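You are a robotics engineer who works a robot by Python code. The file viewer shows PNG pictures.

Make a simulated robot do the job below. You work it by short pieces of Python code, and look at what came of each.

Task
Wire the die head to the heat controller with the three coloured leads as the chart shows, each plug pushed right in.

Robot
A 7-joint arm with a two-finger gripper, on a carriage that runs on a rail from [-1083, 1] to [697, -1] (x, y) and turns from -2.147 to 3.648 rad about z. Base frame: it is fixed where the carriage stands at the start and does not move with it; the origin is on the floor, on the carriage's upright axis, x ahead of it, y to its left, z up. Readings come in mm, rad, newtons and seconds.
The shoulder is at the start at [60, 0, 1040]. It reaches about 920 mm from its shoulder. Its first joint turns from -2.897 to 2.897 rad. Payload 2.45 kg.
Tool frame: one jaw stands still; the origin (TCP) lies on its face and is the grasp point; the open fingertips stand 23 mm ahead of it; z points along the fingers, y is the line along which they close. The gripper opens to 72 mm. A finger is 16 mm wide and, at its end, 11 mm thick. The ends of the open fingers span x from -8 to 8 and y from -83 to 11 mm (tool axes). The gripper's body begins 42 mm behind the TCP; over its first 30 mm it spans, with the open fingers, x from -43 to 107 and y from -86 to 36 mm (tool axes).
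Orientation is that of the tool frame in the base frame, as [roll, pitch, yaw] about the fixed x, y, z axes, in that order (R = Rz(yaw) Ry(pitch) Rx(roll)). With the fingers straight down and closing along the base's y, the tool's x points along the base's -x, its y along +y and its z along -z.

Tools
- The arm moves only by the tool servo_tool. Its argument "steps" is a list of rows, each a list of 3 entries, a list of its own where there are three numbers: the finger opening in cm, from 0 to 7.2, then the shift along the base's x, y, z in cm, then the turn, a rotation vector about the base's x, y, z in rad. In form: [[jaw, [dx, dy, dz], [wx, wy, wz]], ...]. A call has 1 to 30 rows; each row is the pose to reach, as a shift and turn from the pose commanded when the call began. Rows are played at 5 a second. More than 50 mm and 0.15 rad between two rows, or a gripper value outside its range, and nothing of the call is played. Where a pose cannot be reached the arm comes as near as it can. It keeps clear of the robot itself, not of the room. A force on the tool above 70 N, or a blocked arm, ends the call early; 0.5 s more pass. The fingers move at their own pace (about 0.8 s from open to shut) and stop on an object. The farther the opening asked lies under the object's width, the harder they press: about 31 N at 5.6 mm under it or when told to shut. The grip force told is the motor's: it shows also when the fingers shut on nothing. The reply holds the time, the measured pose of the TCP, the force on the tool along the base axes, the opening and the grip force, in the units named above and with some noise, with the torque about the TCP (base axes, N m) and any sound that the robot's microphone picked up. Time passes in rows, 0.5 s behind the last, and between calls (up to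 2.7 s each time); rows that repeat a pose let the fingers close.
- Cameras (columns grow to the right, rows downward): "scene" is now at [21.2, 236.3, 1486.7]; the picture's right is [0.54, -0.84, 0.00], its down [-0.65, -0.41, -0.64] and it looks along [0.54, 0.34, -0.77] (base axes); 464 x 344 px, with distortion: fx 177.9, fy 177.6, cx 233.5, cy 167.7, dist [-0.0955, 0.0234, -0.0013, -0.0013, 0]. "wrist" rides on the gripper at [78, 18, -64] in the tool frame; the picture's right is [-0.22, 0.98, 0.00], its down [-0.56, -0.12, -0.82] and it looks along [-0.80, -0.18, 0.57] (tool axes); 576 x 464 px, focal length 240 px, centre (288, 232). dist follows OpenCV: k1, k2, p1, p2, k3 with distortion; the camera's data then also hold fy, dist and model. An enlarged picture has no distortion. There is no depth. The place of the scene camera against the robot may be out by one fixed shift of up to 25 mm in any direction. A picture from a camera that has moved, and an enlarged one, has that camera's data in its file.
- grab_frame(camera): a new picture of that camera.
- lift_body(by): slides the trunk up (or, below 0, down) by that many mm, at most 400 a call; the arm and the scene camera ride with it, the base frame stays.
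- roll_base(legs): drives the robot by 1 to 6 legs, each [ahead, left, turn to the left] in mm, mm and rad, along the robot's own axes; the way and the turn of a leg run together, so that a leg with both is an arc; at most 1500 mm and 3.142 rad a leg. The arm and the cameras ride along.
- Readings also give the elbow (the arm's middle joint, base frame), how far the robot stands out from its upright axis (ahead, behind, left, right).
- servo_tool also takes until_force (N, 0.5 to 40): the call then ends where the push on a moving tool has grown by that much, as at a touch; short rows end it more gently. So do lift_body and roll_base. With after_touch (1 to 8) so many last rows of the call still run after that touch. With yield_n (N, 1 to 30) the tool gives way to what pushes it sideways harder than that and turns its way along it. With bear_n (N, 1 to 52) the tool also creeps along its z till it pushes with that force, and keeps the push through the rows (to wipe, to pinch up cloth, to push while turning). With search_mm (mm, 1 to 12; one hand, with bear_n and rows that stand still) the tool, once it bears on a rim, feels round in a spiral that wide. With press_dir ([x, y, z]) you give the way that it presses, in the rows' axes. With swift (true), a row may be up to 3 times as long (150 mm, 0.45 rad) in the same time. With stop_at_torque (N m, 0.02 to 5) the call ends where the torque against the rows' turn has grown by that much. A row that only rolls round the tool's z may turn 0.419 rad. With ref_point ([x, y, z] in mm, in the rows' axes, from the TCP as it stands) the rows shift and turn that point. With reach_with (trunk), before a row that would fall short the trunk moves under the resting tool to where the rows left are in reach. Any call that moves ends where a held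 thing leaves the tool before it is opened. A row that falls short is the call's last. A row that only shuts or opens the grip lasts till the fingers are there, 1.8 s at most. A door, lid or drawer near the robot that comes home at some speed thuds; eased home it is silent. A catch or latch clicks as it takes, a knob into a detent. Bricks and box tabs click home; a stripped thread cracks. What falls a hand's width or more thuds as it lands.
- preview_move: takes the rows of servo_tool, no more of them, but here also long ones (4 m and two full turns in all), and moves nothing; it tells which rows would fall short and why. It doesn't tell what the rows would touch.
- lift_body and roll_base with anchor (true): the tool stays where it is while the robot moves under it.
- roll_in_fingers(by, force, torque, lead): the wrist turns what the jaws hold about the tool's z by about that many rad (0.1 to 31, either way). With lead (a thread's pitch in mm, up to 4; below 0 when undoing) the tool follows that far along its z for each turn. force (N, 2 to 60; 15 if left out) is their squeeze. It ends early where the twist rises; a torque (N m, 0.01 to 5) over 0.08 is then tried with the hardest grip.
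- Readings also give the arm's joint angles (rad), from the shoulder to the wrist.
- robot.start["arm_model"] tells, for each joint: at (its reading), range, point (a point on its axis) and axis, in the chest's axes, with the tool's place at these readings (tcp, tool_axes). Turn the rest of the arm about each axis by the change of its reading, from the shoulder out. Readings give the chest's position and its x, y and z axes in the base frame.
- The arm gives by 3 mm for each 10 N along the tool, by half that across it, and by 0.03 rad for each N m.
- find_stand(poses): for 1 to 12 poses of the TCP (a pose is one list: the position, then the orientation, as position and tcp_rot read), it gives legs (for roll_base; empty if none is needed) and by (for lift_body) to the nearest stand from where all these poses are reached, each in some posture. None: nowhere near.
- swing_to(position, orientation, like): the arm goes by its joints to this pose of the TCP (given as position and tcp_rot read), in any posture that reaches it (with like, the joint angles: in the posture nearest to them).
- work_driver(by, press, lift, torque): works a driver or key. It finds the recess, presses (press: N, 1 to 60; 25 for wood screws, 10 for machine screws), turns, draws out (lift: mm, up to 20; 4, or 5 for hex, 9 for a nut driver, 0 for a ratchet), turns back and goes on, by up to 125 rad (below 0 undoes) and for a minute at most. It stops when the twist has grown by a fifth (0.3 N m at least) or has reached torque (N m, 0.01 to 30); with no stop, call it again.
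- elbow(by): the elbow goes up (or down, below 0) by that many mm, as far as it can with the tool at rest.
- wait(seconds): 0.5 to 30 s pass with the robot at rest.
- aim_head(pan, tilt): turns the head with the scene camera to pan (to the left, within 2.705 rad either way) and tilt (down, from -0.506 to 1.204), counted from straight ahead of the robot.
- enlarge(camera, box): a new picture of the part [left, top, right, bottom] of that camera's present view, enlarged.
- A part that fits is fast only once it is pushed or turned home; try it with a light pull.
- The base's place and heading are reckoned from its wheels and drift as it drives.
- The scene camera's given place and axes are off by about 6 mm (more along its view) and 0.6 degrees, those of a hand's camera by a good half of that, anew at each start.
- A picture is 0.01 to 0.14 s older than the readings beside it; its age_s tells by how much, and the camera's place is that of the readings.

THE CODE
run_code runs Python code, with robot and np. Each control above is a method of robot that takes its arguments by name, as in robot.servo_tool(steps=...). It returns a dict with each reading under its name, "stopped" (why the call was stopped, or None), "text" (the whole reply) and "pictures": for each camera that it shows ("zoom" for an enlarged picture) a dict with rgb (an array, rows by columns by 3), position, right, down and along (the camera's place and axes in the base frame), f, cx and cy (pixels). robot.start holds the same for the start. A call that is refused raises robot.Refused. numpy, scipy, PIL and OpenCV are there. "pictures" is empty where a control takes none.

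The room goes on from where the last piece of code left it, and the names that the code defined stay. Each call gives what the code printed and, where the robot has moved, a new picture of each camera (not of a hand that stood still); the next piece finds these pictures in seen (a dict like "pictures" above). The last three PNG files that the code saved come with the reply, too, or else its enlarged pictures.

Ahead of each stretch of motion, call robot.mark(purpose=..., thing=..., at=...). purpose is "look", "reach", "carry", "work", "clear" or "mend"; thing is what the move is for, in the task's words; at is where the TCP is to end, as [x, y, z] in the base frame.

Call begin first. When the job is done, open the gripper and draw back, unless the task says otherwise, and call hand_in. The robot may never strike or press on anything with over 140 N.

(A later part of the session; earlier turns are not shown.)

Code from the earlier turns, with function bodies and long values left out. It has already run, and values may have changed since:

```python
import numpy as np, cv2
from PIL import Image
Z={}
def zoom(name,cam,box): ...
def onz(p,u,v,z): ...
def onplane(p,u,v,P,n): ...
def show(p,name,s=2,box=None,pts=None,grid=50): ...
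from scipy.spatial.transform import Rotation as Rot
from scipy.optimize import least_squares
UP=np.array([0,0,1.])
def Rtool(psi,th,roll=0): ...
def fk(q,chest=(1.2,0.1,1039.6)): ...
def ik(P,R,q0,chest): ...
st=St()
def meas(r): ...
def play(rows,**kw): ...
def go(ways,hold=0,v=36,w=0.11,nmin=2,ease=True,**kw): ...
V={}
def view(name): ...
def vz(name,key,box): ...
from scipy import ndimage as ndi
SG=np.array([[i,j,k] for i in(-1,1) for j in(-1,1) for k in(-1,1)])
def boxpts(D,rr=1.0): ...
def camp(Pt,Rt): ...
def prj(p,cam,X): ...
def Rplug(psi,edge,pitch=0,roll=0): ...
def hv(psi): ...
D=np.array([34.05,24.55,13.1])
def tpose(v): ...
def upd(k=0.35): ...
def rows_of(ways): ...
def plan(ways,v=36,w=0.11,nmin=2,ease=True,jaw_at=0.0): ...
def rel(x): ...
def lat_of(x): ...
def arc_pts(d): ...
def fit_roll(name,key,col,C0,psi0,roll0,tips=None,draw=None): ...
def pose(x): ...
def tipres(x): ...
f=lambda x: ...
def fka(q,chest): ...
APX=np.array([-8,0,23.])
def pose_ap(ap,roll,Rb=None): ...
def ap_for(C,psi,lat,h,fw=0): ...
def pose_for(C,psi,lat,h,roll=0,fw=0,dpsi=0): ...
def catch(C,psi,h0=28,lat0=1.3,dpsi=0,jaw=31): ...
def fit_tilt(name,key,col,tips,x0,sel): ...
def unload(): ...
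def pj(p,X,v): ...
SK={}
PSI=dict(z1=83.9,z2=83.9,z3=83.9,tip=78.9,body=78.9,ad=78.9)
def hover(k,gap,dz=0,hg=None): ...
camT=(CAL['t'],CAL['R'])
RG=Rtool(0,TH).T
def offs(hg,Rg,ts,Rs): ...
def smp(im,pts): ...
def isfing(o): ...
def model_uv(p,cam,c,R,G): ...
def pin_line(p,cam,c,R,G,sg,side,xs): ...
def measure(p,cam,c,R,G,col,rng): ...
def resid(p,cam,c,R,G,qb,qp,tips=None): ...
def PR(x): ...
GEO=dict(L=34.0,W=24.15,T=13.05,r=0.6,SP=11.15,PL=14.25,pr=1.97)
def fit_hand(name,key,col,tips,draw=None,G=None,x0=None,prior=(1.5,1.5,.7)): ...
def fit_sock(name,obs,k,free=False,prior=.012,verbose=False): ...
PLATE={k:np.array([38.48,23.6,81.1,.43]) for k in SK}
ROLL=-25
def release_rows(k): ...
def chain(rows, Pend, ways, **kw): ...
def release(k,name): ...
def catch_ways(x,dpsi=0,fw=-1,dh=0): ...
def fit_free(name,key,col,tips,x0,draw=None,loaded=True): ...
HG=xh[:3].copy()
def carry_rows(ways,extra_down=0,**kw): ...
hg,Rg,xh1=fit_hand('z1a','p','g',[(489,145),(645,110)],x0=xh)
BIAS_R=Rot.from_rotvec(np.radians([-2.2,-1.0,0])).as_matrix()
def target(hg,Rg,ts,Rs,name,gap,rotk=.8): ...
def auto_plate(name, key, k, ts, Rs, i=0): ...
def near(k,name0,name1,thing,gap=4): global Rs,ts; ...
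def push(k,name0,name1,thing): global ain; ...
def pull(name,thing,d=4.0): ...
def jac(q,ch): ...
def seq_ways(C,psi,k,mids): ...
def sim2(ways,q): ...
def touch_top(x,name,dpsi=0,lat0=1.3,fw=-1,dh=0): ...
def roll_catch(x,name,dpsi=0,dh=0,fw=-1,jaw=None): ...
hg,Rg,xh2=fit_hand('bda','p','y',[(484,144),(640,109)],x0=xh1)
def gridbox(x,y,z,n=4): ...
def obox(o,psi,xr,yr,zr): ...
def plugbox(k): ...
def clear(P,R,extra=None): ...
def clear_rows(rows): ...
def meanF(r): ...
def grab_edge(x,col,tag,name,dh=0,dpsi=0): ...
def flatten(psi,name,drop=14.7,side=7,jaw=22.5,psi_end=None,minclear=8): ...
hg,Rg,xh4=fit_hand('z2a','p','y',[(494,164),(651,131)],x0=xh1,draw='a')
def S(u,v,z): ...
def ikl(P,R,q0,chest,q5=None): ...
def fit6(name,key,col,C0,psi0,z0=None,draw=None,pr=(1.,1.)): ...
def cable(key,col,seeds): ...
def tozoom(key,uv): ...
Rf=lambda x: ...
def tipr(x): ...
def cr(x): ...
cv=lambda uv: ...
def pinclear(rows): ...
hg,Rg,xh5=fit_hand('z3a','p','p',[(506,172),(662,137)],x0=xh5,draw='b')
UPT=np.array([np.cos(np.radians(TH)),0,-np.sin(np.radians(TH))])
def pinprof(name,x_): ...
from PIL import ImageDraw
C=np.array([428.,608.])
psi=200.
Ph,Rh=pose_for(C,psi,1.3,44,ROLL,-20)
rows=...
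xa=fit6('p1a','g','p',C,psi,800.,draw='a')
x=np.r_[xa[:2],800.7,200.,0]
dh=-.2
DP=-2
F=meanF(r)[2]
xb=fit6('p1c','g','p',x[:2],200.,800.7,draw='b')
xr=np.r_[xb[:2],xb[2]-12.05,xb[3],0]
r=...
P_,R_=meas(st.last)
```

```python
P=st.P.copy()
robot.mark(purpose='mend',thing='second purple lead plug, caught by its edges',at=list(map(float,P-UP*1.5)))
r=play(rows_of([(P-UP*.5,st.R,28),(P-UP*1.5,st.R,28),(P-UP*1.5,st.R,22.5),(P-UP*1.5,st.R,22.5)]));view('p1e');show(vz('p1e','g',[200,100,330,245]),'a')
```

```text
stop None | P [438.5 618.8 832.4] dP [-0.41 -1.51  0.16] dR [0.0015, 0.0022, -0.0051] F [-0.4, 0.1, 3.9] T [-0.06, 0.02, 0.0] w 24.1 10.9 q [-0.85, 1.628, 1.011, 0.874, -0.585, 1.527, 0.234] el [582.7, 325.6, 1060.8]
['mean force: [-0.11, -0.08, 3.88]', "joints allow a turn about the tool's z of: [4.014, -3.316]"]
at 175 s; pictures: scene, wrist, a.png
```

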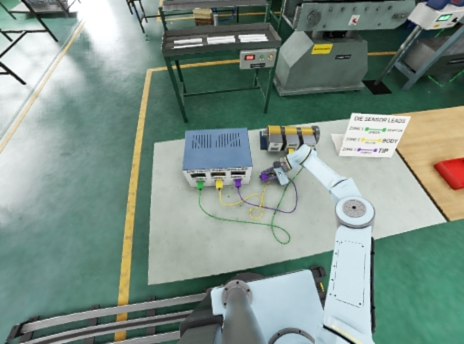

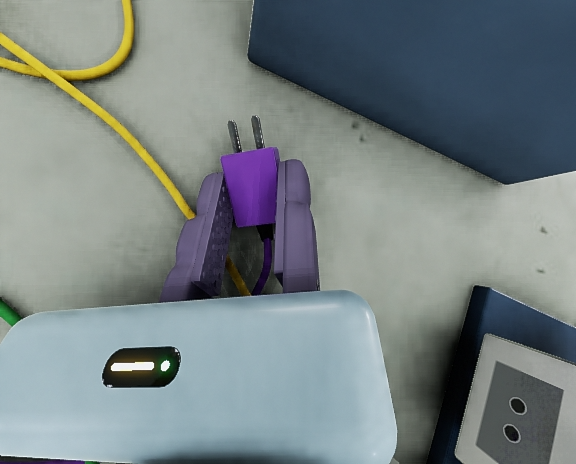

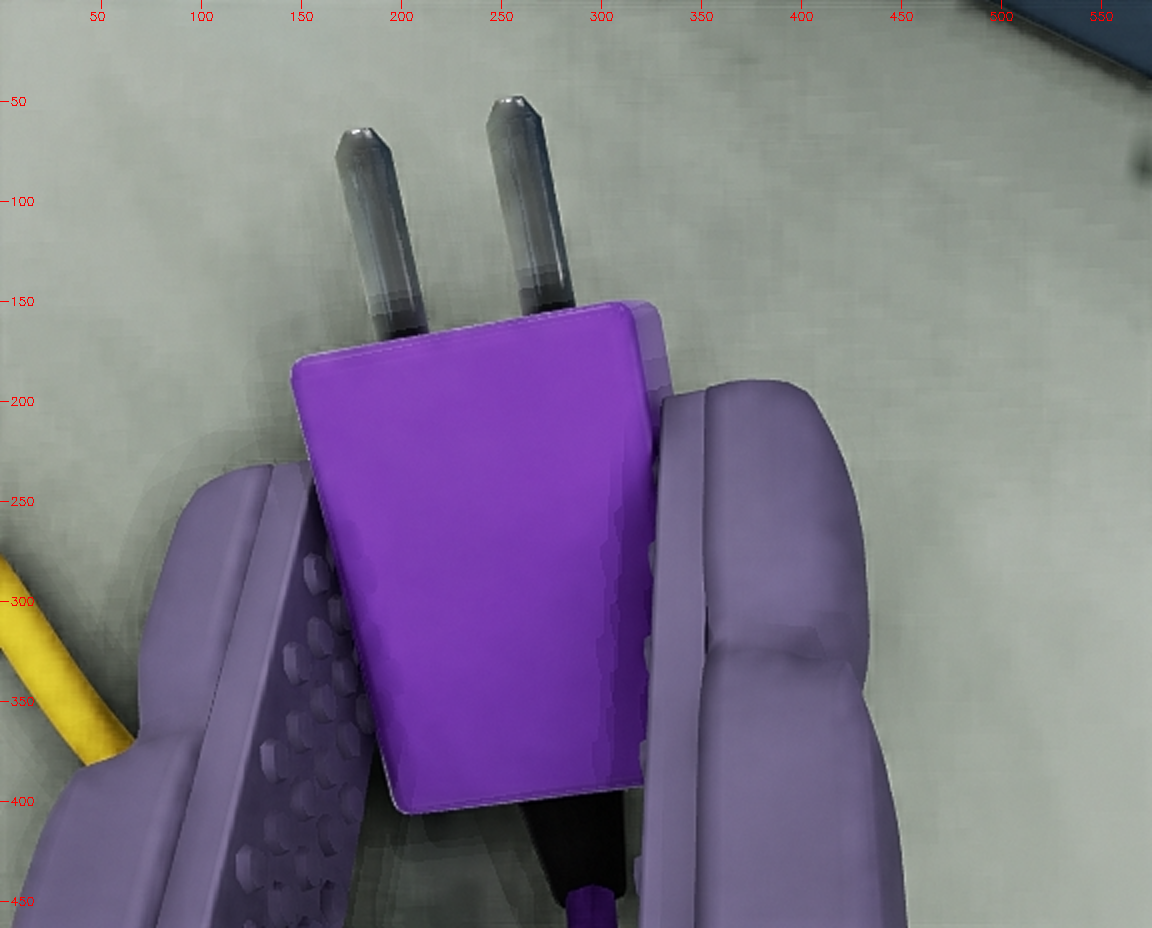

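```python
def fit_any(name,key,col,tips,cor,x0,draw=None):
    p=V[name]['z'][key];G=GEO;Rf=lambda x:RG@Rot.from_rotvec(np.radians(x[3:6])).as_matrix()
    def tipr(x):
        X=np.array([[G['L']/2+G['PL'],G['SP']/2,0],[G['L']/2+G['PL'],-G['SP']/2,0]])@Rf(x).T+x[:3];return (prj(p,camT,X)-(np.array(tips)+.5)/2).ravel()
    cr=lambda x:np.concatenate([prj(p,camT,Rf(x)@(np.array(s_)*[16.9,11.95,6.4])+x[:3])[0]-np.array(u)/2 for s_,u in cor])
    s=least_squares(lambda x:np.r_[tipr(x),cr(x)],x0);x=s.x;print(x,np.round(s.fun,1))
    for rng in (6,3.5):
        qb,qp=measure(p,camT,x[:3],Rf(x),G,col,rng);x=least_squares(lambda x:np.r_[resid(p,camT,x[:3],Rf(x),G,qb,qp,tips),cr(x)*.5],x,loss='soft_l1',f_scale=.6).x
    Pm,Rm=V[name]['Pm'],V[name]['Rm'];X=(boxpts(D)@Rf(x).T+x[:3]);print(x,'lowest world',(X@Rm.T+Pm)[:,2].min(),'lowest in flat hand',(X@UPT).min(),'along',x[:3]@[.574,0,.819],'up',x[:3]@UPT)
    if draw:
        X=np.array([[sx*16.8,sy*11.9,sz*6.3] for sx,sy,sz in SG])@Rf(x).T+x[:3];show(p,draw,pts=np.r_[prj(p,camT,X),qb[::3]]-.5)
    return x
xq=fit_any('p1e','g','p',[(357,133),(511,101)],[((1,1,1),(290,359)),((1,-1,1),(630,299)),((1,-1,-1),(660,302)),((-1,1,1),(397,816))],np.r_[HG,0,-15,0],draw='a')
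Pm,Rm=meas(st.last);print(Pm+Rm@APX,Pm+Rm@(APX+[0,-24.1,0]),Pm+Rm@(APX+[0,-33,0]))
```

```text
[ -0.92 -11.79  17.23   1.36 -18.44  -0.53] [ 1.9 -1.6  1.3 -0.9  0.8  0.  -2.3  0.4 -2.9  0.6  1.3  1.6]
[ -0.41 -11.69  16.52  -2.69 -18.59  -1.01] lowest world 802.9972662784205 lowest in flat hand -21.64528503851798 along 13.292400152707879 up -9.811142753804768
[422.34 622.43 814.55] [428.98 601.64 804.32] [431.42 593.97 800.54]
at 175 s; pictures: a.png
```

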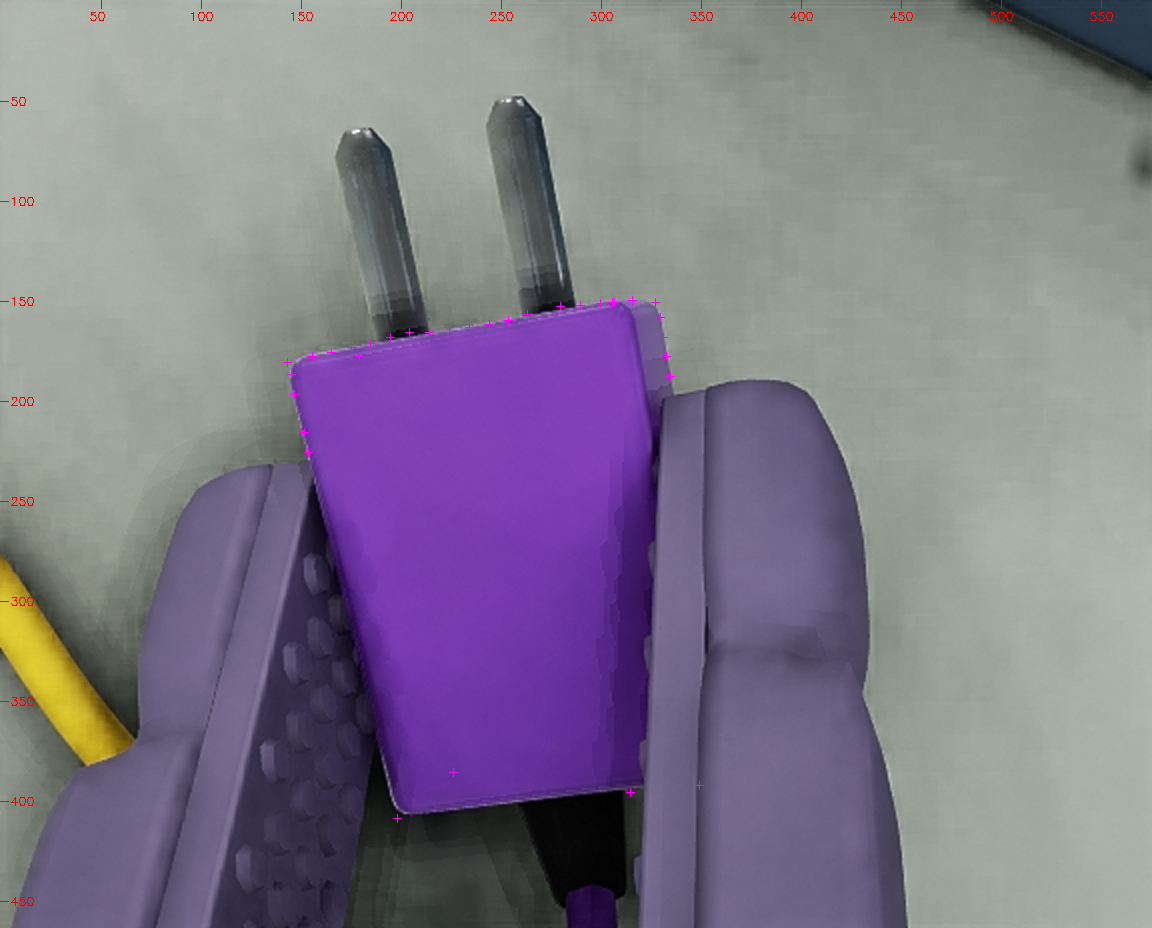

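```python
hg=xq[:3].copy();Rg=RG@Rot.from_rotvec(np.radians(xq[3:6])).as_matrix();TH2=53
Rh=Rtool(PSI['tip'],TH2);Ph=SK['tip']-hv(PSI['tip'])*(17+14.3+32)+UP*1-Rh@hg
print(Ph,np.degrees(Rot.from_matrix(Rplug(PSI['tip'],False).T@Rh@Rg).as_rotvec()))
rows=carry_rows([(st.P+UP*22+np.array([2,-2,0]),st.R,10,14),(np.array([455,620,872.]),Rtool(172,40,-15),10),(np.array([485,636,877.]),Rtool(122,48,-3),10),(Ph,Rh,10,20)],v=36,w=.125)
t_=robot.preview_move(steps=rows)['text'];print(len(rows),t_,clear_rows(rows))
print(clear(Ph+hv(78.5)*46,Rh))
q=np.array(st.last['joint angles'])
for r_ in rows:
    P_=st.P+np.array(r_[1])*10;R_=Rot.from_rotvec(r_[2]).as_matrix()@st.R;q,e=ik(P_,R_,q,(283,0,1103.3));X=P_+R_@(hg+Rg@np.array([31.3,0,0]));print(np.round(q,2),np.round(fk(q,(283,0,1103.3))[2][3]),np.round(X),round((X-SK['tip'])@hv(78.5)))
# height of the die head from the scene picture
pS=Z['sg']
for nm,uv in (('block top front',(305,137)),('block top back',(305,88)),('barrel',(330,45))):
    for d_ in ((0,) if 'front' in nm else (45,60,80,100)):
        print(nm,d_,onplane(pS,uv[0]/2,uv[1]/2,onz(pS,335/2,171/2,856)+hv(78.5)*d_,hv(78.5)))
```

```text
[501.37 656.02 870.64] [-2.8  -0.59 -0.58]
25 every row is in reach [(18.7, 'wrist', 'plug_body'), (26.1, 'wrist', 'plug_body'), (30.7, 'flange', 'plug_body'), (32.2, 'flange', 'plug_body'), (34.3, 'flange', 'plug_body'), (39.1, 'flange', 'plug_body'), (46.6, 'flange', 'plug_body'), (54.2, 'flange', 'plug_body'), (60.0, 'flange', 'plug_body'), (65.5, 'flange', 'plug_body'), (70.0, 'body', 'plug_body'), (69.2, 'body', 'plug_body'), (68.9, 'body', 'plug_body'), (69.4, 'body', 'plug_body'), (70.3, 'body', 'plug_body'), (67.6, 'body', 'ctl'), (61.6, 'body', 'ctl'), (57.6, 'body', 'ctl'), (54.6, 'body', 'ctl'), (52.5, 'body', 'ctl'), (51.3, 'body',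 'ctl'), (50.8, 'body', 'ctl'), (50.6, 'fingers', 'plug_body'), (48.1, 'fingers', 'plug_body'), (46.0, 'fingers', 'plug_body')]
(5.8, 'fingers', 'die')
[-0.86  1.63  1.01  0.86 -0.59  1.54  0.23] [ 583.  326. 1059.] [401. 597. 828.] -151
[-0.85  1.61  1.01  0.89 -0.58  1.53  0.24] [ 587.  325. 1065.] [402. 596. 836.] -151
[-0.84  1.6   1.01  0.91 -0.58  1.53  0.25] [ 590.  323. 1072.] [402. 595. 844.] -152
[-0.83  1.59  1.02  0.92 -0.58  1.53  0.26] [ 592.  322. 1076.] [403. 595. 850.] -152
[-0.82  1.57  1.02  0.95 -0.56  1.48  0.31] [ 597.  318. 1083.] [404. 596. 855.] -151
[-0.78  1.54  1.02  1.03 -0.52  1.36  0.43] [ 608.  310. 1094.] [405. 600. 859.] -147
[-0.75  1.51  1.01  1.12 -0.47  1.21  0.59] [ 619.  300. 1108.] [407. 605. 862.] -142
[-0.72  1.47  0.99  1.21 -0.41  1.04  0.75] [ 627.  291. 1124.] [409. 611. 864.] -136
[-0.7   1.44  0.97  1.29 -0.35  0.9   0.9 ] [ 633.  284. 1136.] [411. 616. 866.] -130
[-0.68  1.41  0.95  1.34 -0.3   0.79  1.01] [ 637.  279. 1146.] [415. 622. 867.] -124
[-0.68  1.38  0.93  1.39 -0.24  0.67  1.13] [ 638.  276. 1157.] [419. 628. 868.] -117
[-0.68  1.35  0.9   1.43 -0.19  0.56  1.25] [ 637.  275. 1169.] [424. 635. 868.] -109
[-0.69  1.32  0.86  1.47 -0.13  0.45  1.37] [ 633.  275. 1181.] [430. 642. 869.] -101
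[-0.7   1.28  0.82  1.51 -0.06  0.35  1.49] [ 627.  278. 1195.] [436. 649. 869.] -93
[-0.73  1.24  0.78  1.53  0.01  0.26  1.6 ] [ 618.  282. 1208.] [443. 656. 868.] -85
[-0.77  1.2   0.72  1.56  0.08  0.17  1.71] [ 606.  288. 1222.] [450. 662. 867.] -77
[-0.81  1.17  0.66  1.58  0.16  0.09  1.81] [ 592.  295. 1234.] [456. 668. 867.] -70
[-0.85  1.14  0.6   1.59  0.24  0.02  1.9 ] [ 577.  302. 1245.] [462. 673. 866.] -64
[-0.9   1.11  0.55  1.6   0.32 -0.04  1.98] [ 562.  309. 1253.] [469. 678. 864.] -57
[-0.95  1.1   0.49  1.6   0.4  -0.09  2.06] [ 548.  316. 1259.] [475. 683. 863.] -52
[-1.    1.08  0.44  1.6   0.48 -0.13  2.13] [ 533.  323. 1264.] [480. 687. 862.] -47
[-1.05  1.07  0.38  1.6   0.56 -0.16  2.18] [ 517.  330. 1267.] [486. 691. 861.] -42
[-1.1   1.06  0.33  1.59  0.64 -0.18  2.23] [ 502.  336. 1270.] [491. 694. 860.] -38
[-1.14  1.05  0.27  1.58  0.7  -0.19  2.27] [ 488.  342. 1271.] [495. 696. 859.] -35
[-1.19  1.05  0.22  1.57  0.77 -0.19  2.3 ] [ 474.  347. 1272.] [498. 698. 858.] -32
block top front 0 [481.39 723.48 901.64]
block top back 45 [492.14 767.22 909.68]
block top back 60 [499.17 781.09 892.4 ]
block top back 80 [508.55 799.59 869.37]
block top back 100 [517.93 818.1  846.34]
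barrel 45 [502.47 765.11 960.95]
barrel 60 [509.8  778.93 945.1 ]
barrel 80 [519.56 797.36 923.95]
barrel 100 [529.32 815.78 902.81]
at 175 s; pictures: scene, wrist
```

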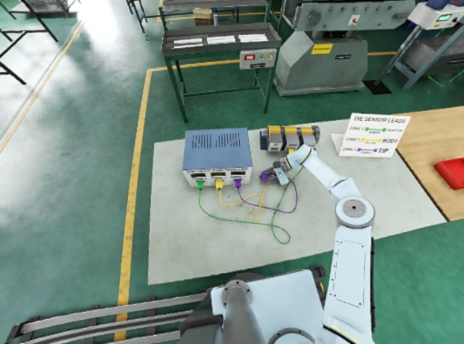

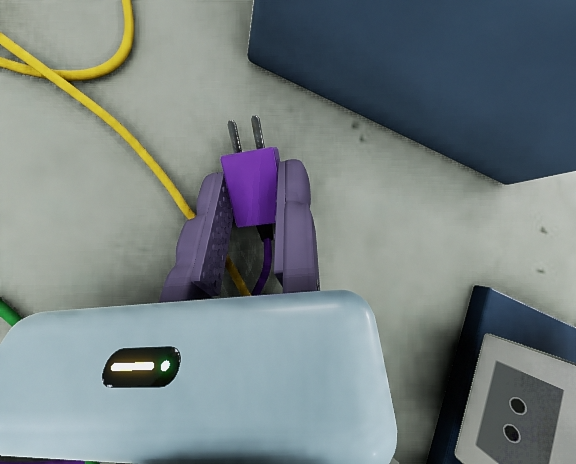

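```python
robot.mark(purpose='carry',thing='purple lead plug to TIP',at=list(map(float,Ph)))
play(rows); upd(.7); view('tpa')
v=V['tpa'];Pt,Rt_=tpose(v);uv=prj(v['full'],camp(Pt,Rt_),SK['tip'])[0];print(uv)
show(vz('tpa','s',[uv[0]-58,max(0,uv[1]-45),uv[0]+58,max(0,uv[1]-45)+90]),'a');show(vz('tpa','p',[200,105,300,235]),'b')
zoom('sg','scene',[215,120,335,240]);show(Z['sg'],'c')
```

```text
stop None | P [500.4 655.2 870.1] dP [-0.97 -0.82 -0.54] dR [0.0015, 0.001, -0.0031] F [-0.4, 0.2, -0.6] T [0.01, 0.01, -0.01] w 23.6 29.7 q [-1.187, 1.052, 0.225, 1.574, 0.806, -0.192, 2.269] el [476.5, 348.3, 1271.8]
["joints allow a turn about the tool's z of: [1.396, -5.411]"]
[225.41  31.18]
at 180 s; pictures: scene, wrist, a.png, b.png, c.png
```

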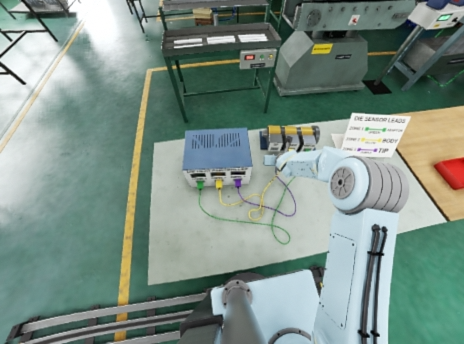

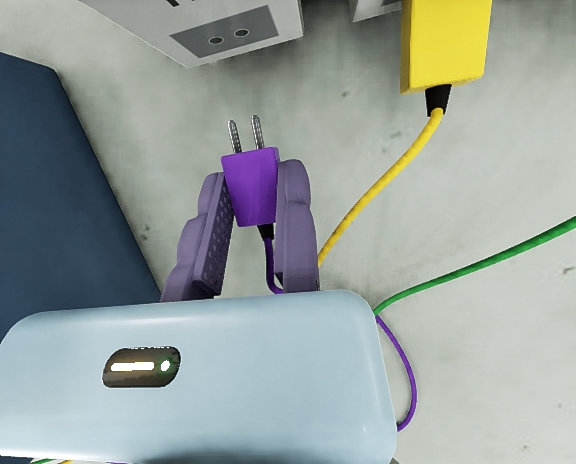

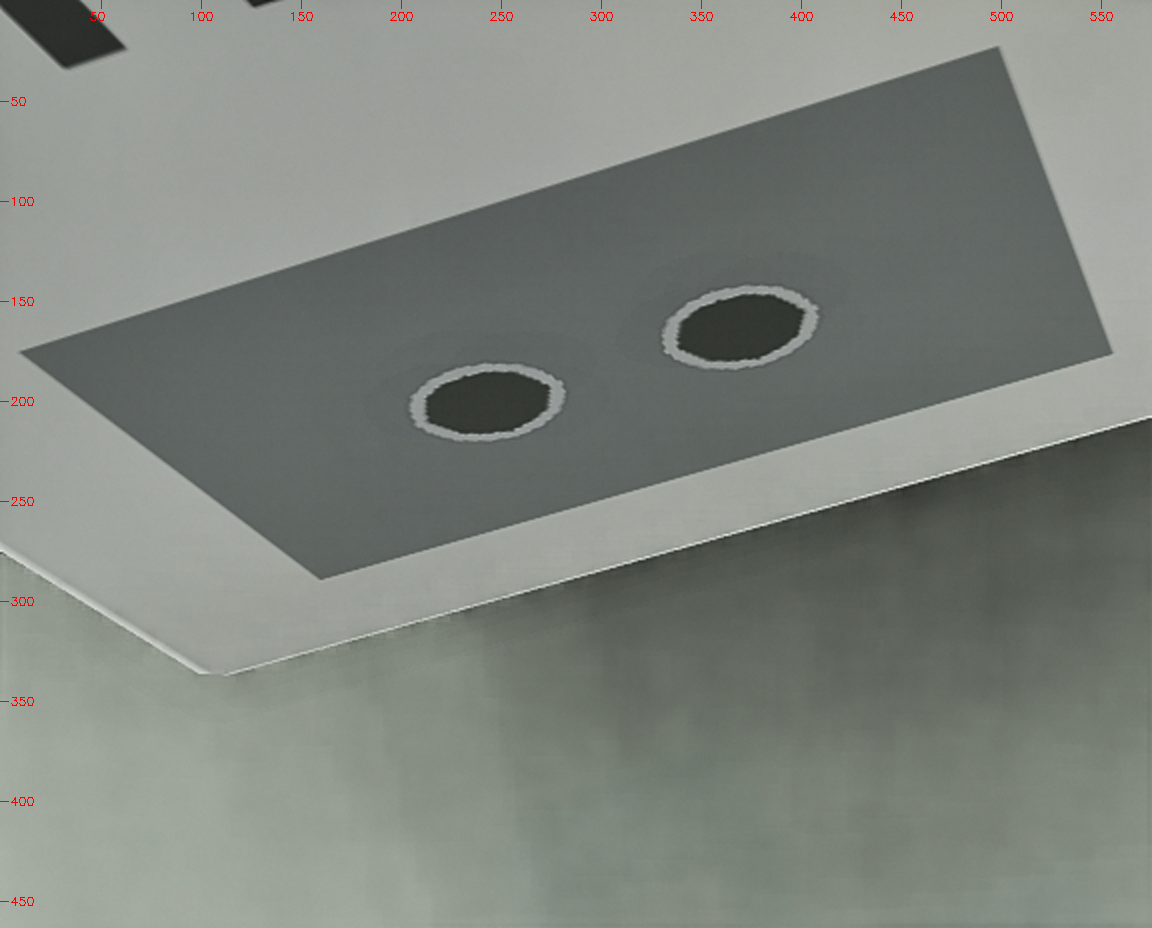

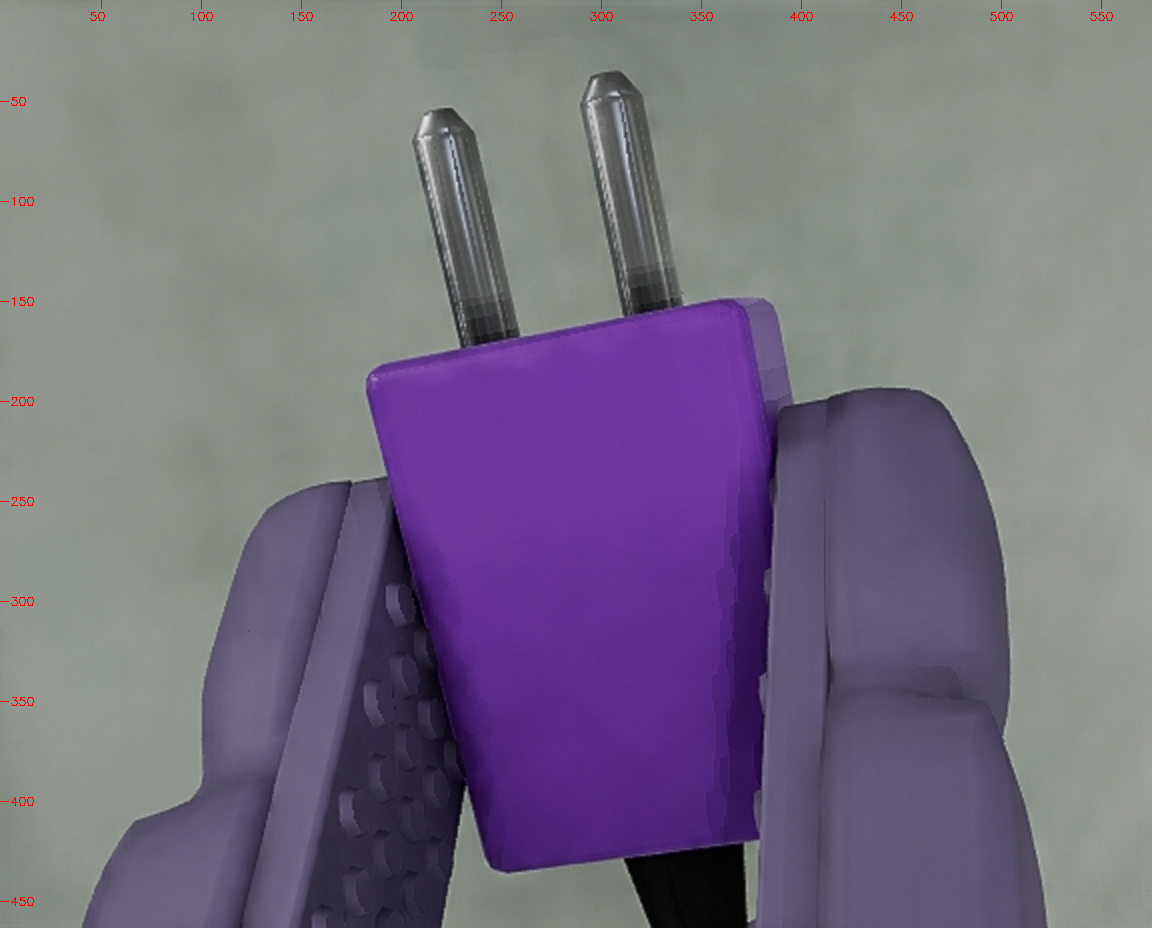

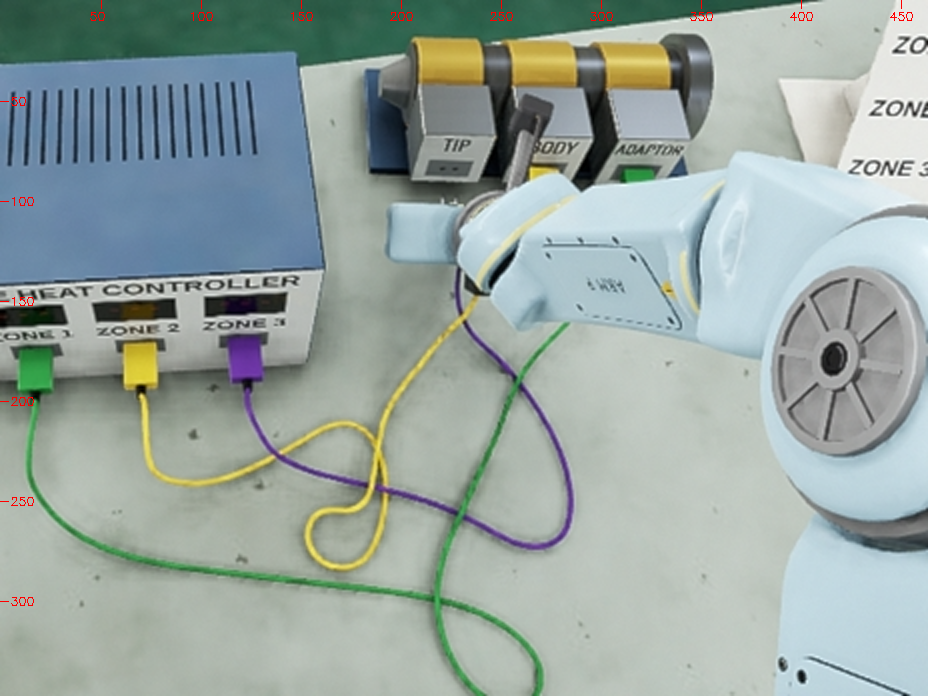

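```python
for pr_ in ((1.5,30,.7),(.3,30,.2)):
    hg,Rg,xh6=fit_hand('tpa','p','p',[(439,111),(604,74)],x0=xq,prior=pr_,draw='b')
xq2=fit_any('tpa','p','p',[(439,111),(604,74)],[((1,1,1),(365,374)),((1,-1,1),(745,303)),((1,-1,-1),(775,300)),((-1,1,1),(491,874))],xq)
hg,Rg,xh6=fit_hand('tpa','p','p',[(439,111),(604,74)],x0=xq,prior=(1.5,30,.7),draw='b')
ob=[('s',0,'TL',(18,351)),('s',0,'TR',(999,46)),('s',0,'BR',(1114,353)),('s',0,'BL',(320,580)),('s',0,'a',(487.5,402)),('s',0,'b',(740.5,326.5))]
ts,Rs,xs=fit_sock('tpa',ob,'tip',verbose=True);offs(hg,Rg,ts,Rs)
print(np.degrees(Rot.from_matrix(BIAS_R).as_rotvec()),PLATE)
ys,pr=pinprof('tpa',xh6);ys2,pr2=pinprof('z3a',xh5)
img=Image.new('RGB',(1100,600),'white');dr=ImageDraw.Draw(img)
for j,p_ in enumerate((pr,pr2)):
    lum=p_.mean(1);g=np.linalg.norm(np.gradient(ndi.gaussian_filter1d(p_,2,axis=0),axis=0),axis=1)
    for c_,col_ in ((lum*1.5,'black'),(g*25,'red')): dr.line([(50+(y+10)*50,300*(j+1)-v_) for y,v_ in zip(ys,c_)],fill=col_)
    for y in (-7.545,-3.605,3.605,7.545): dr.line([(50+(y+10)*50,300*j),(50+(y+10)*50,300*j+300)],fill='blue')
img.save('a.png')
```

```text
hand [ -0.92 -11.73  17.39  -2.93 -20.19  -0.7 ] 105 72 med 0.28 tip [ 24.74 -11.64  35.23] tipres [-1.14 -1.26 -0.16 -1.63]
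hand [ -0.97 -11.76  17.45  -2.3  -20.02  -0.57] 104 72 med 0.31 tip [ 24.63 -11.68  35.36] tipres [-1.11 -0.98  0.09 -1.27]
[ -1.23 -11.7   17.5    1.22 -21.07  -0.5 ] [-0.1 -1.   3.3  0.1  0.6 -1.2 -2.9  0.9 -2.5 -0.6  1.6  1.9]
[ -0.93 -11.74  17.39  -3.03 -20.1   -0.7 ] lowest world 847.9389943505411 lowest in flat hand -22.99541687936019 along 13.711666655245082 up -10.737617197864408
hand [ -0.92 -11.73  17.39  -2.93 -20.19  -0.7 ] 105 72 med 0.28 tip [ 24.74 -11.64  35.23] tipres [-1.14 -1.26 -0.16 -1.63]
sock tool [ 49.01 -10.3   53.93] rot deg [-0.21 -0.32  0.11] [38.48 23.6  81.1   0.43] world [505.05 727.67 856.78] maxres 1.7
[[ 0.32  0.26  0.14  0.21 -0.66 -0.31]
 [ 0.15 -0.27  0.21 -0.29 -0.03  0.23]]
tip in socket frame (in, left, up) [-30.61   1.47   0.47] rot deg [-2.72 -1.92 -0.49]
[-2.2 -1.   0. ] {'z1': array([38.5 , 23.65, 81.  ,  0.2 ]), 'z2': array([38.5 , 23.65, 81.  ,  0.2 ]), 'z3': array([38.5 , 23.65, 81.  ,  0.2 ]), 'tip': array([38.48, 23.6 , 81.1 ,  0.43]), 'body': array([38.48, 23.6 , 81.1 ,  0.43]), 'ad': array([38.48, 23.6 , 81.1 ,  0.43])}
at 180 s; pictures: b.png, a.png
```

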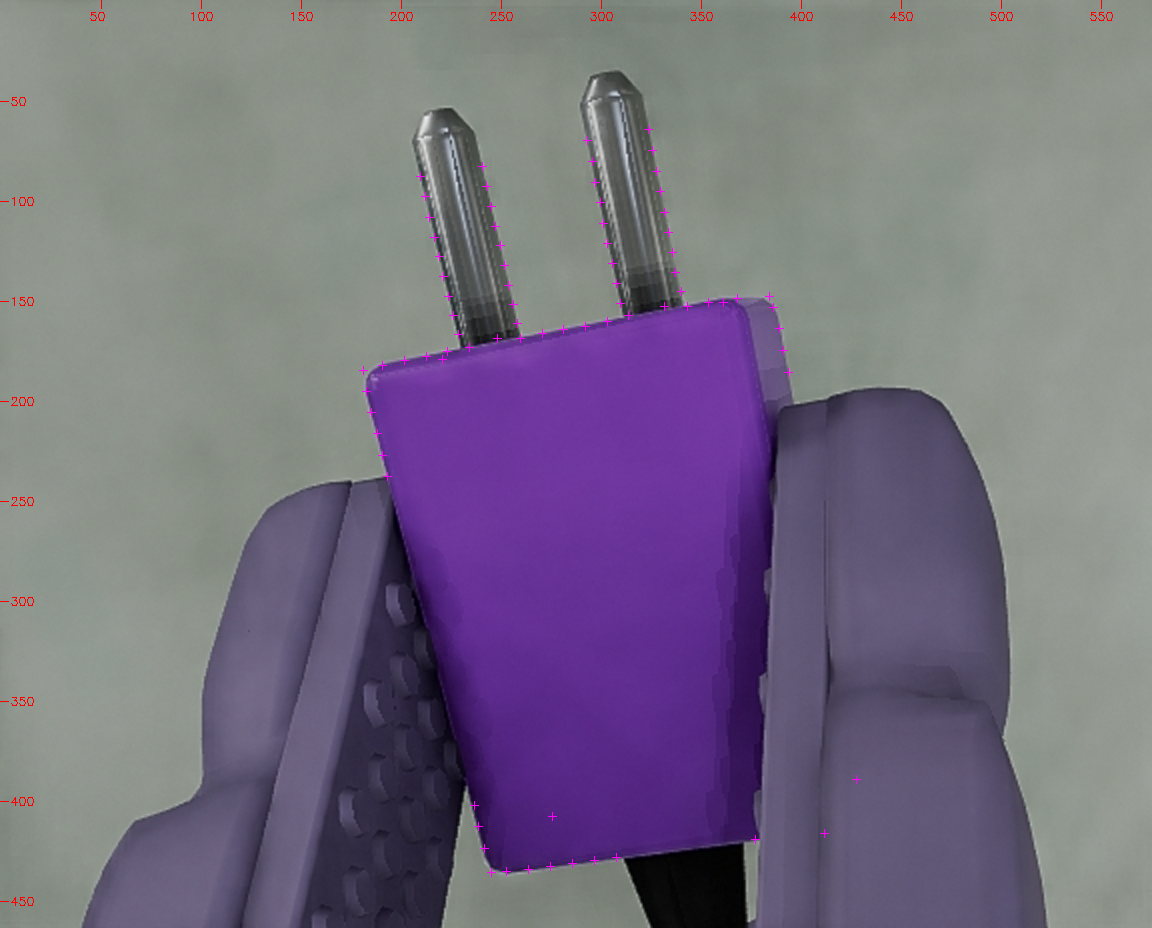

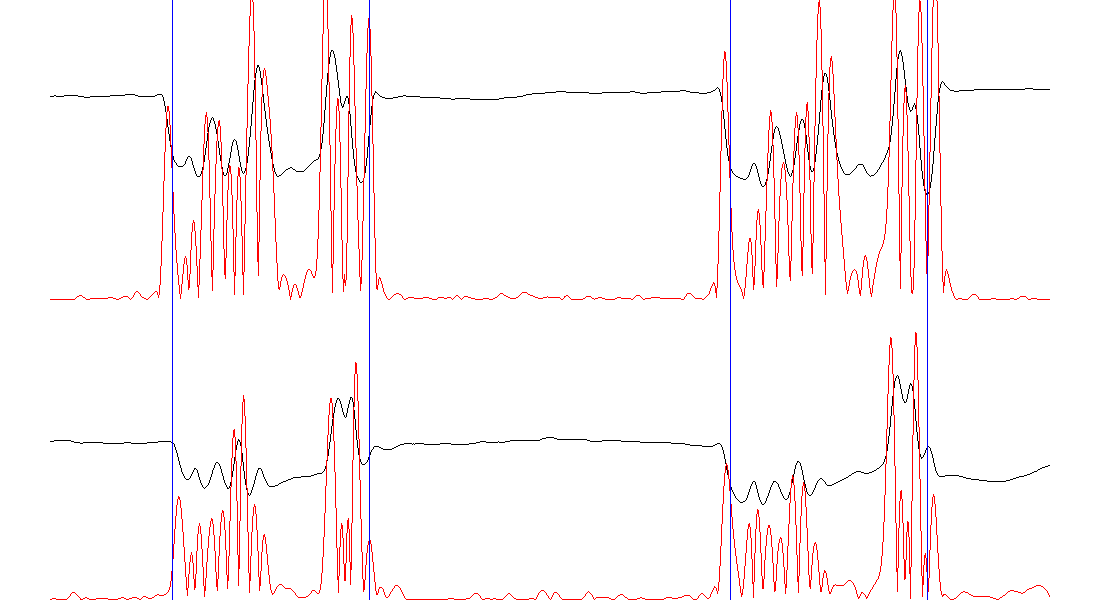

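```python
def hole_c(p,uv):
    g=cv2.GaussianBlur(p['rgb'].astype(float),(0,0),.7);c=np.array(uv,float)
    for it in range(3):
        E=[]
        for th in np.linspace(0,2*np.pi,90,endpoint=False):
            d=np.array([np.cos(th),np.sin(th)]);rr=np.arange(6,48,.25);pr=smp(g,c+rr[:,None]*d).mean(1);k=pr.argmax();lo=max(0,k-14);w=np.clip(pr[lo:k+15]-(pr[k]-14),0,None);E.append(c+d*(rr[lo:k+15]@w/w.sum()))
        E=np.array(E,np.float32);c=np.array(cv2.fitEllipse(E)[0])
    return c
def rayT(p,uv): return camT[1]@np.array([(uv[0]-p['cx'])/p['f'],(uv[1]-p['cy'])/p['f'],1])
def pair(d1,d2,e,S=11.2):
    A=np.c_[d1,-d2];t=np.linalg.lstsq(A,e*S,rcond=None)[0];return camT[0]+(d1*t[0]+d2*t[1])/2
def pin_c(name,x_):
    ys,pr=pinprof(name,x_);g=np.linalg.norm(np.gradient(ndi.gaussian_filter1d(pr,2,axis=0),axis=0),axis=1);o=[]
    for y0,sg in ((-7.545,-1),(-3.605,1),(3.605,-1),(7.545,1)):
        idx=[i for i in range(1,len(ys)-1) if abs(ys[i]-y0)<.3 and g[i]>=g[i-1] and g[i]>g[i+1] and g[i]>1.2];o.append(ys[idx[-1] if sg>0 else idx[0]])
    return np.array(o)
for n_,x_,k_,used in (('z1a',xh1,'z1',1.9),('bda',xh2,'body',2.3),('z2a',xh4,'z2',2.3),('z3a',xh5,'z3',1.7),('tpa',xh6,'tip',None)):
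    v=V[n_];p=v['z']['s'];g=cv2.GaussianBlur(p['rgb'].astype(float),(0,0),5).mean(2)
    Pt,Rt_=tpose(v);Rs0=Rt_.T@Rplug(PSI[k_],False);t0=Rt_.T@(SK[k_]-Pt)
    # holes: darkest two blobs near the expected place
    c0=prj(p,camT,t0)[0];lab,nl=ndi.label(g<np.percentile(g[int(c0[1])-50:int(c0[1])+50,int(c0[0])-110:int(c0[0])+110],8));cs=[np.array(ndi.center_of_mass(lab==i+1))[::-1] for i in range(nl) if 150<(lab==i+1).sum()<3000];cs=sorted(sorted(cs,key=lambda c:np.linalg.norm(c-c0))[:2],key=lambda c:c[0])
    ha,hb=hole_c(p,cs[0]+.5),hole_c(p,cs[1]+.5)
    H=pair(rayT(p,ha),rayT(p,hb),Rs0[:,1])
    ts1=H.copy();ob=auto_plate(n_,'s',k_,H,Rs0);ts1,Rs1,_=fit_sock(n_,ob,k_)
    R_=RG@Rot.from_rotvec(np.radians(x_[3:6])).as_matrix();e=pin_c(n_,x_);pp=v['z']['p']
    Xl=x_[:3]+R_@[24.5,(e[2]+e[3])/2,0];Xr=x_[:3]+R_@[24.5,(e[0]+e[1])/2,0]
    Pp=pair(Xl-camT[0],Xr-camT[0],np.array([0,-1.,0]))
    dH=(H-ts1)@Rs1[:,2];dP=(Pp-(Xl+Xr)/2)@Rs1[:,2]
    print(n_,'holes up vs plate fit %.2f | pins up vs plug fit %.2f | bias %.2f used'%(dH,dP,dH-dP),used,np.round(e,2))
```

```text
sock tool [ 31.2  -10.74  70.71] rot deg [-0.09 -0.29 -0.04] [38.5  23.65 81.    0.2 ] world [143.12 614.85 856.  ] maxres 0.4
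z1a holes up vs plate fit -0.35 | pins up vs plug fit -3.21 | bias 2.86 used 1.9 [-7.44 -3.52  3.54  7.7 ]
sock tool [ 30.96 -11.33  67.95] rot deg [-0.12 -0.21  0.02] [38.48 23.6  81.1   0.43] world [584.5  712.44 856.86] maxres 0.3
bda holes up vs plate fit -0.78 | pins up vs plug fit -2.38 | bias 1.60 used 2.3 [-7.52 -3.54  3.52  7.68]
sock tool [ 31.74 -13.48  70.02] rot deg [-0.15 -0.21 -0.2 ] [38.5  23.65 81.    0.2 ] world [222.8  605.67 855.39] maxres 0.3
z2a holes up vs plate fit -0.29 | pins up vs plug fit -2.90 | bias 2.61 used 2.3 [-7.44 -3.64  3.54  7.56]
sock tool [ 25.58 -15.96  66.95] rot deg [-0.07 -0.16 -0.04] [38.5  23.65 81.    0.2 ] world [300.53 597.   855.42] maxres 0.2
z3a holes up vs plate fit -0.29 | pins up vs plug fit -1.25 | bias 0.96 used 1.7 [-7.42 -3.6   3.54  7.68]
sock tool [ 49.   -10.37  54.03] rot deg [-0.22 -0.29  0.12] [38.48 23.6  81.1   0.43] world [504.99 727.73 856.68] maxres 0.4
tpa holes up vs plate fit -0.78 | pins up vs plug fit -1.45 | bias 0.67 used None [-7.64 -3.62  3.5   7.72]
at 180 s; pictures: none, as the robot has not moved
```

```python
BIAS_UP=.9;k='tip'
Pn,Rn_,Rsw=target(hg,Rg,ts,Rs,'tpa',4.5);Sw=V['tpa']['Pc']+V['tpa']['Rc']@ts
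robot.mark(purpose='carry',thing='purple lead plug to TIP',at=list(map(float,Pn)))
go([(Pn,Rn_,10)],v=9,nmin=3);view('tpb');vz('tpb','s',[170,55,310,165])
ts0=st.R.T@(Sw-st.P);Rs0=st.R.T@Rsw
ob=auto_plate('tpb','s',k,ts0,Rs0);show(V['tpb']['z']['s'],'a',pts=[np.array(o[3])/2-.25 for o in ob])
ts,Rs,xs=fit_sock('tpb',ob,k,prior=.005);offs(hg,Rg,ts,Rs)
show(vz('tpb','b',[370,0,576,165]),'b')
```

```text
stop None | P [508.3 679.9 871.8] dP [ 0.41 -1.01  0.51] dR [0.0011, -0.0071, 0.0014] F [-0.3, 0.3, -0.4] T [0.01, 0.01, 0.0] w 23.6 29.2 q [-1.272, 1.079, 0.089, 1.452, 0.84, -0.037, 2.224] el [452.5, 359.8, 1254.8]
["joints allow a turn about the tool's z of: [1.396, -6.283]"]
sock tool [ 27.99 -11.95  39.44] rot deg [-0.03 -0.22 -0.09] [38.48 23.6  81.1   0.43] world [505.02 728.29 856.19] maxres 0.8
tip in socket frame (in, left, up) [-5.07 -0.36  1.48] rot deg [-2.69 -1.35  0.17]
at 182 s; pictures: scene, wrist, a.png, b.png
```

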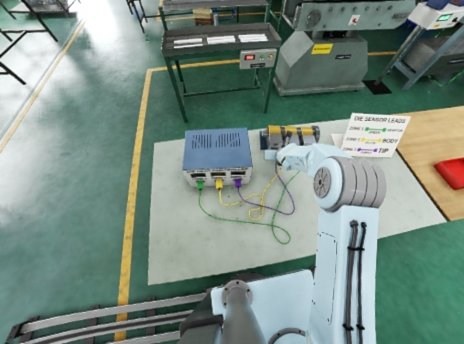

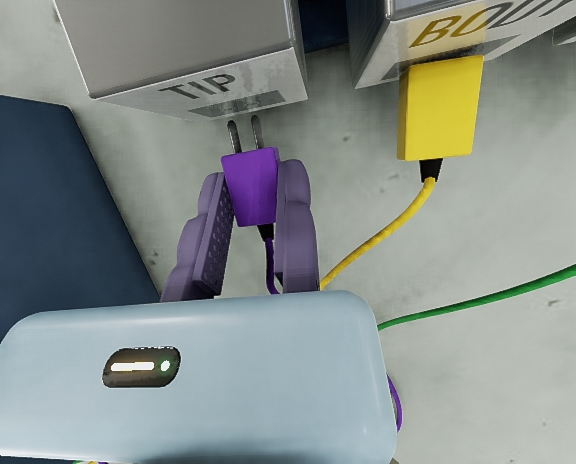

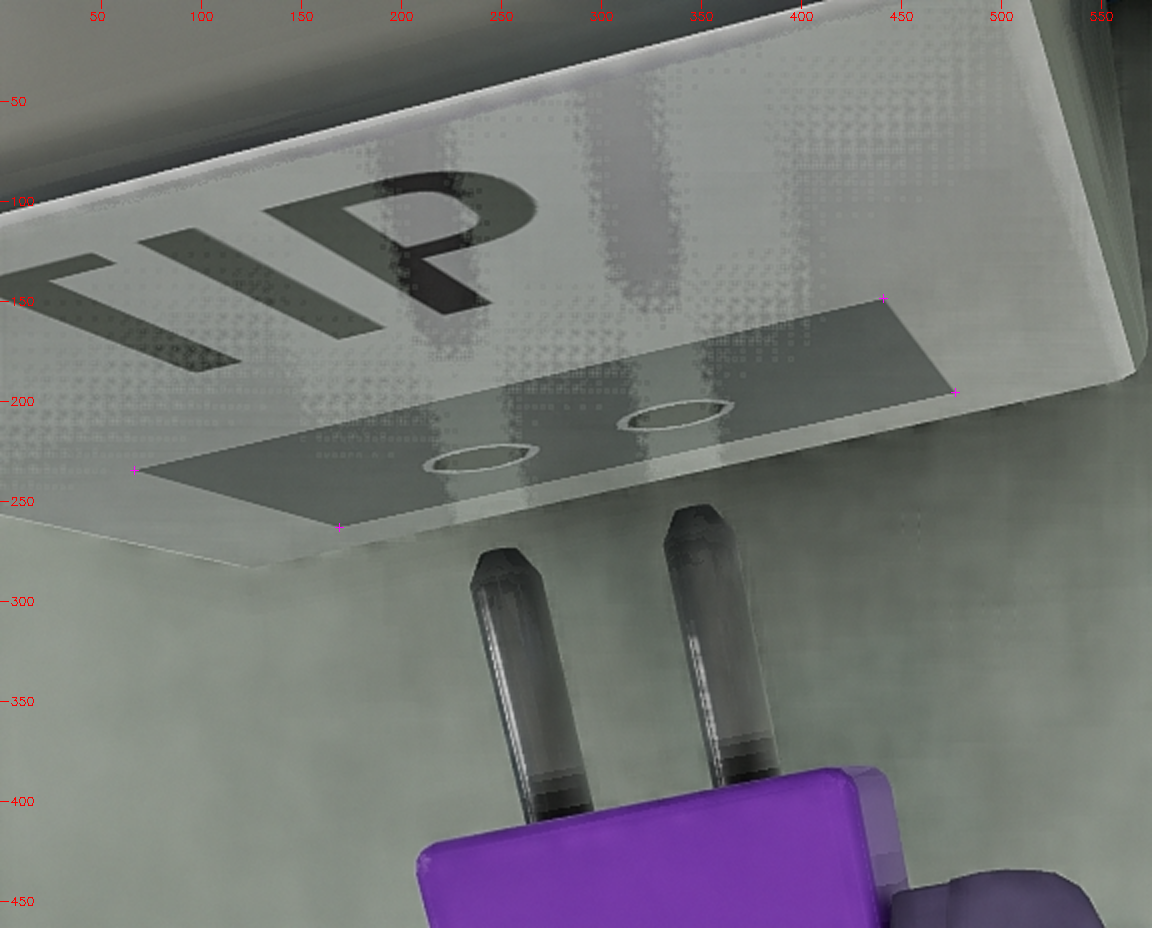

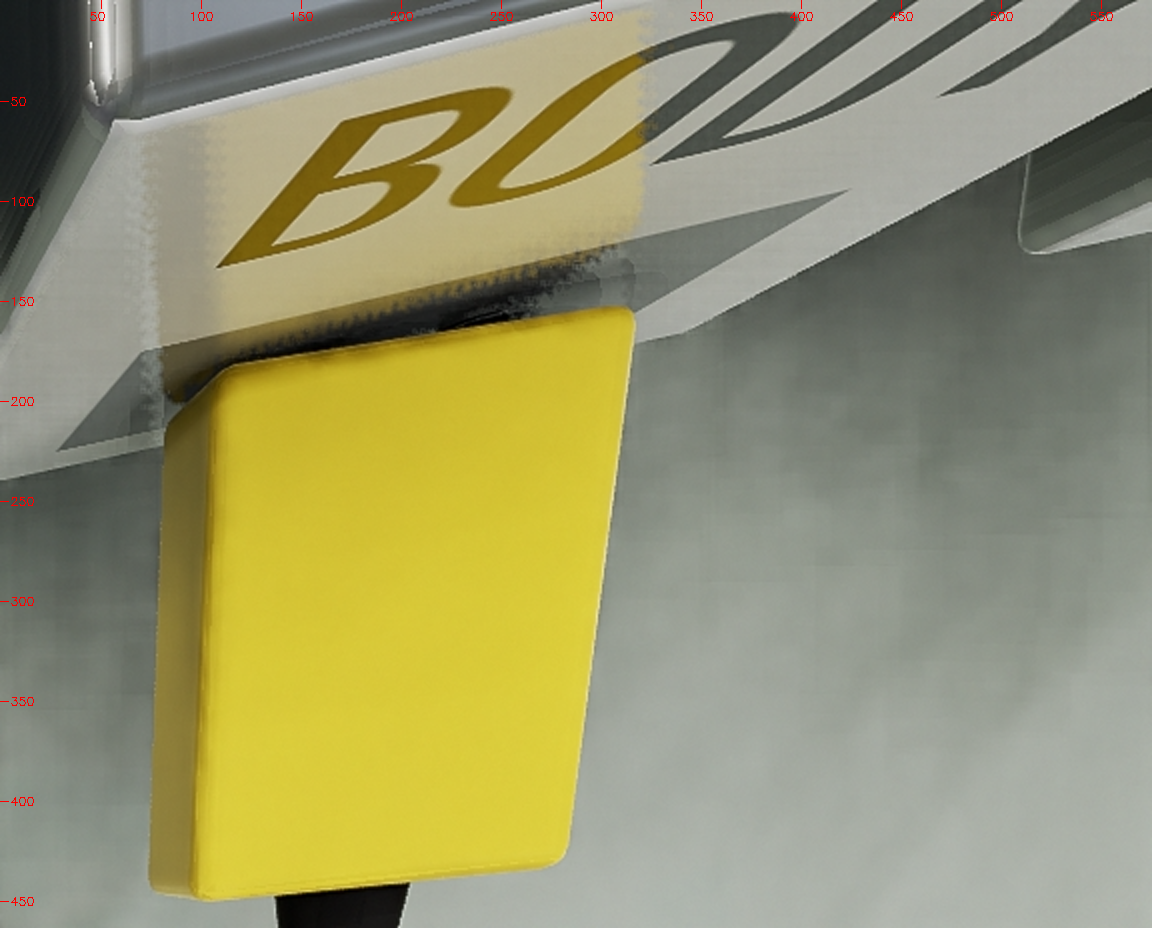

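```python
t_=robot.preview_move(steps=rows_of([(st.P+hv(78.5)*s_,st.R,10) for s_ in np.arange(2,29,2)]))['text'];print(t_)
if 'every row' in t_:
    r=push('tip','tpb','tpc','purple lead plug into TIP');show(vz('tpc','b',[370,60,540,200]),'b')
```

```text
every row is in reach
stop stopped in row 16: the force on the tool changed by as much as was asked; the commanded pose now lies on the row's line, as far along as the tool got | P [513.1 699.4 872.1] dP [0. 0. 0.] dR [0.0, 0.0, 0.0] F [-1.6, -3.9, 1.6] T [0.0, 0.02, 0.03] w 23.6 29.5 q [-1.349, 1.115, -0.044, 1.349, 0.848, 0.099, 2.232] el [426.5, 371.9, 1248.7]
["joints allow a turn about the tool's z of: [1.222, -6.283]", 'heard: snap', "stopped in row 16: the force on the tool changed by as much as was asked; the commanded pose now lies on the row's line, as far along as the tool got"]
seat 18.7 moved 20.1
at 186 s; pictures: scene, wrist, a.png, b.png
```

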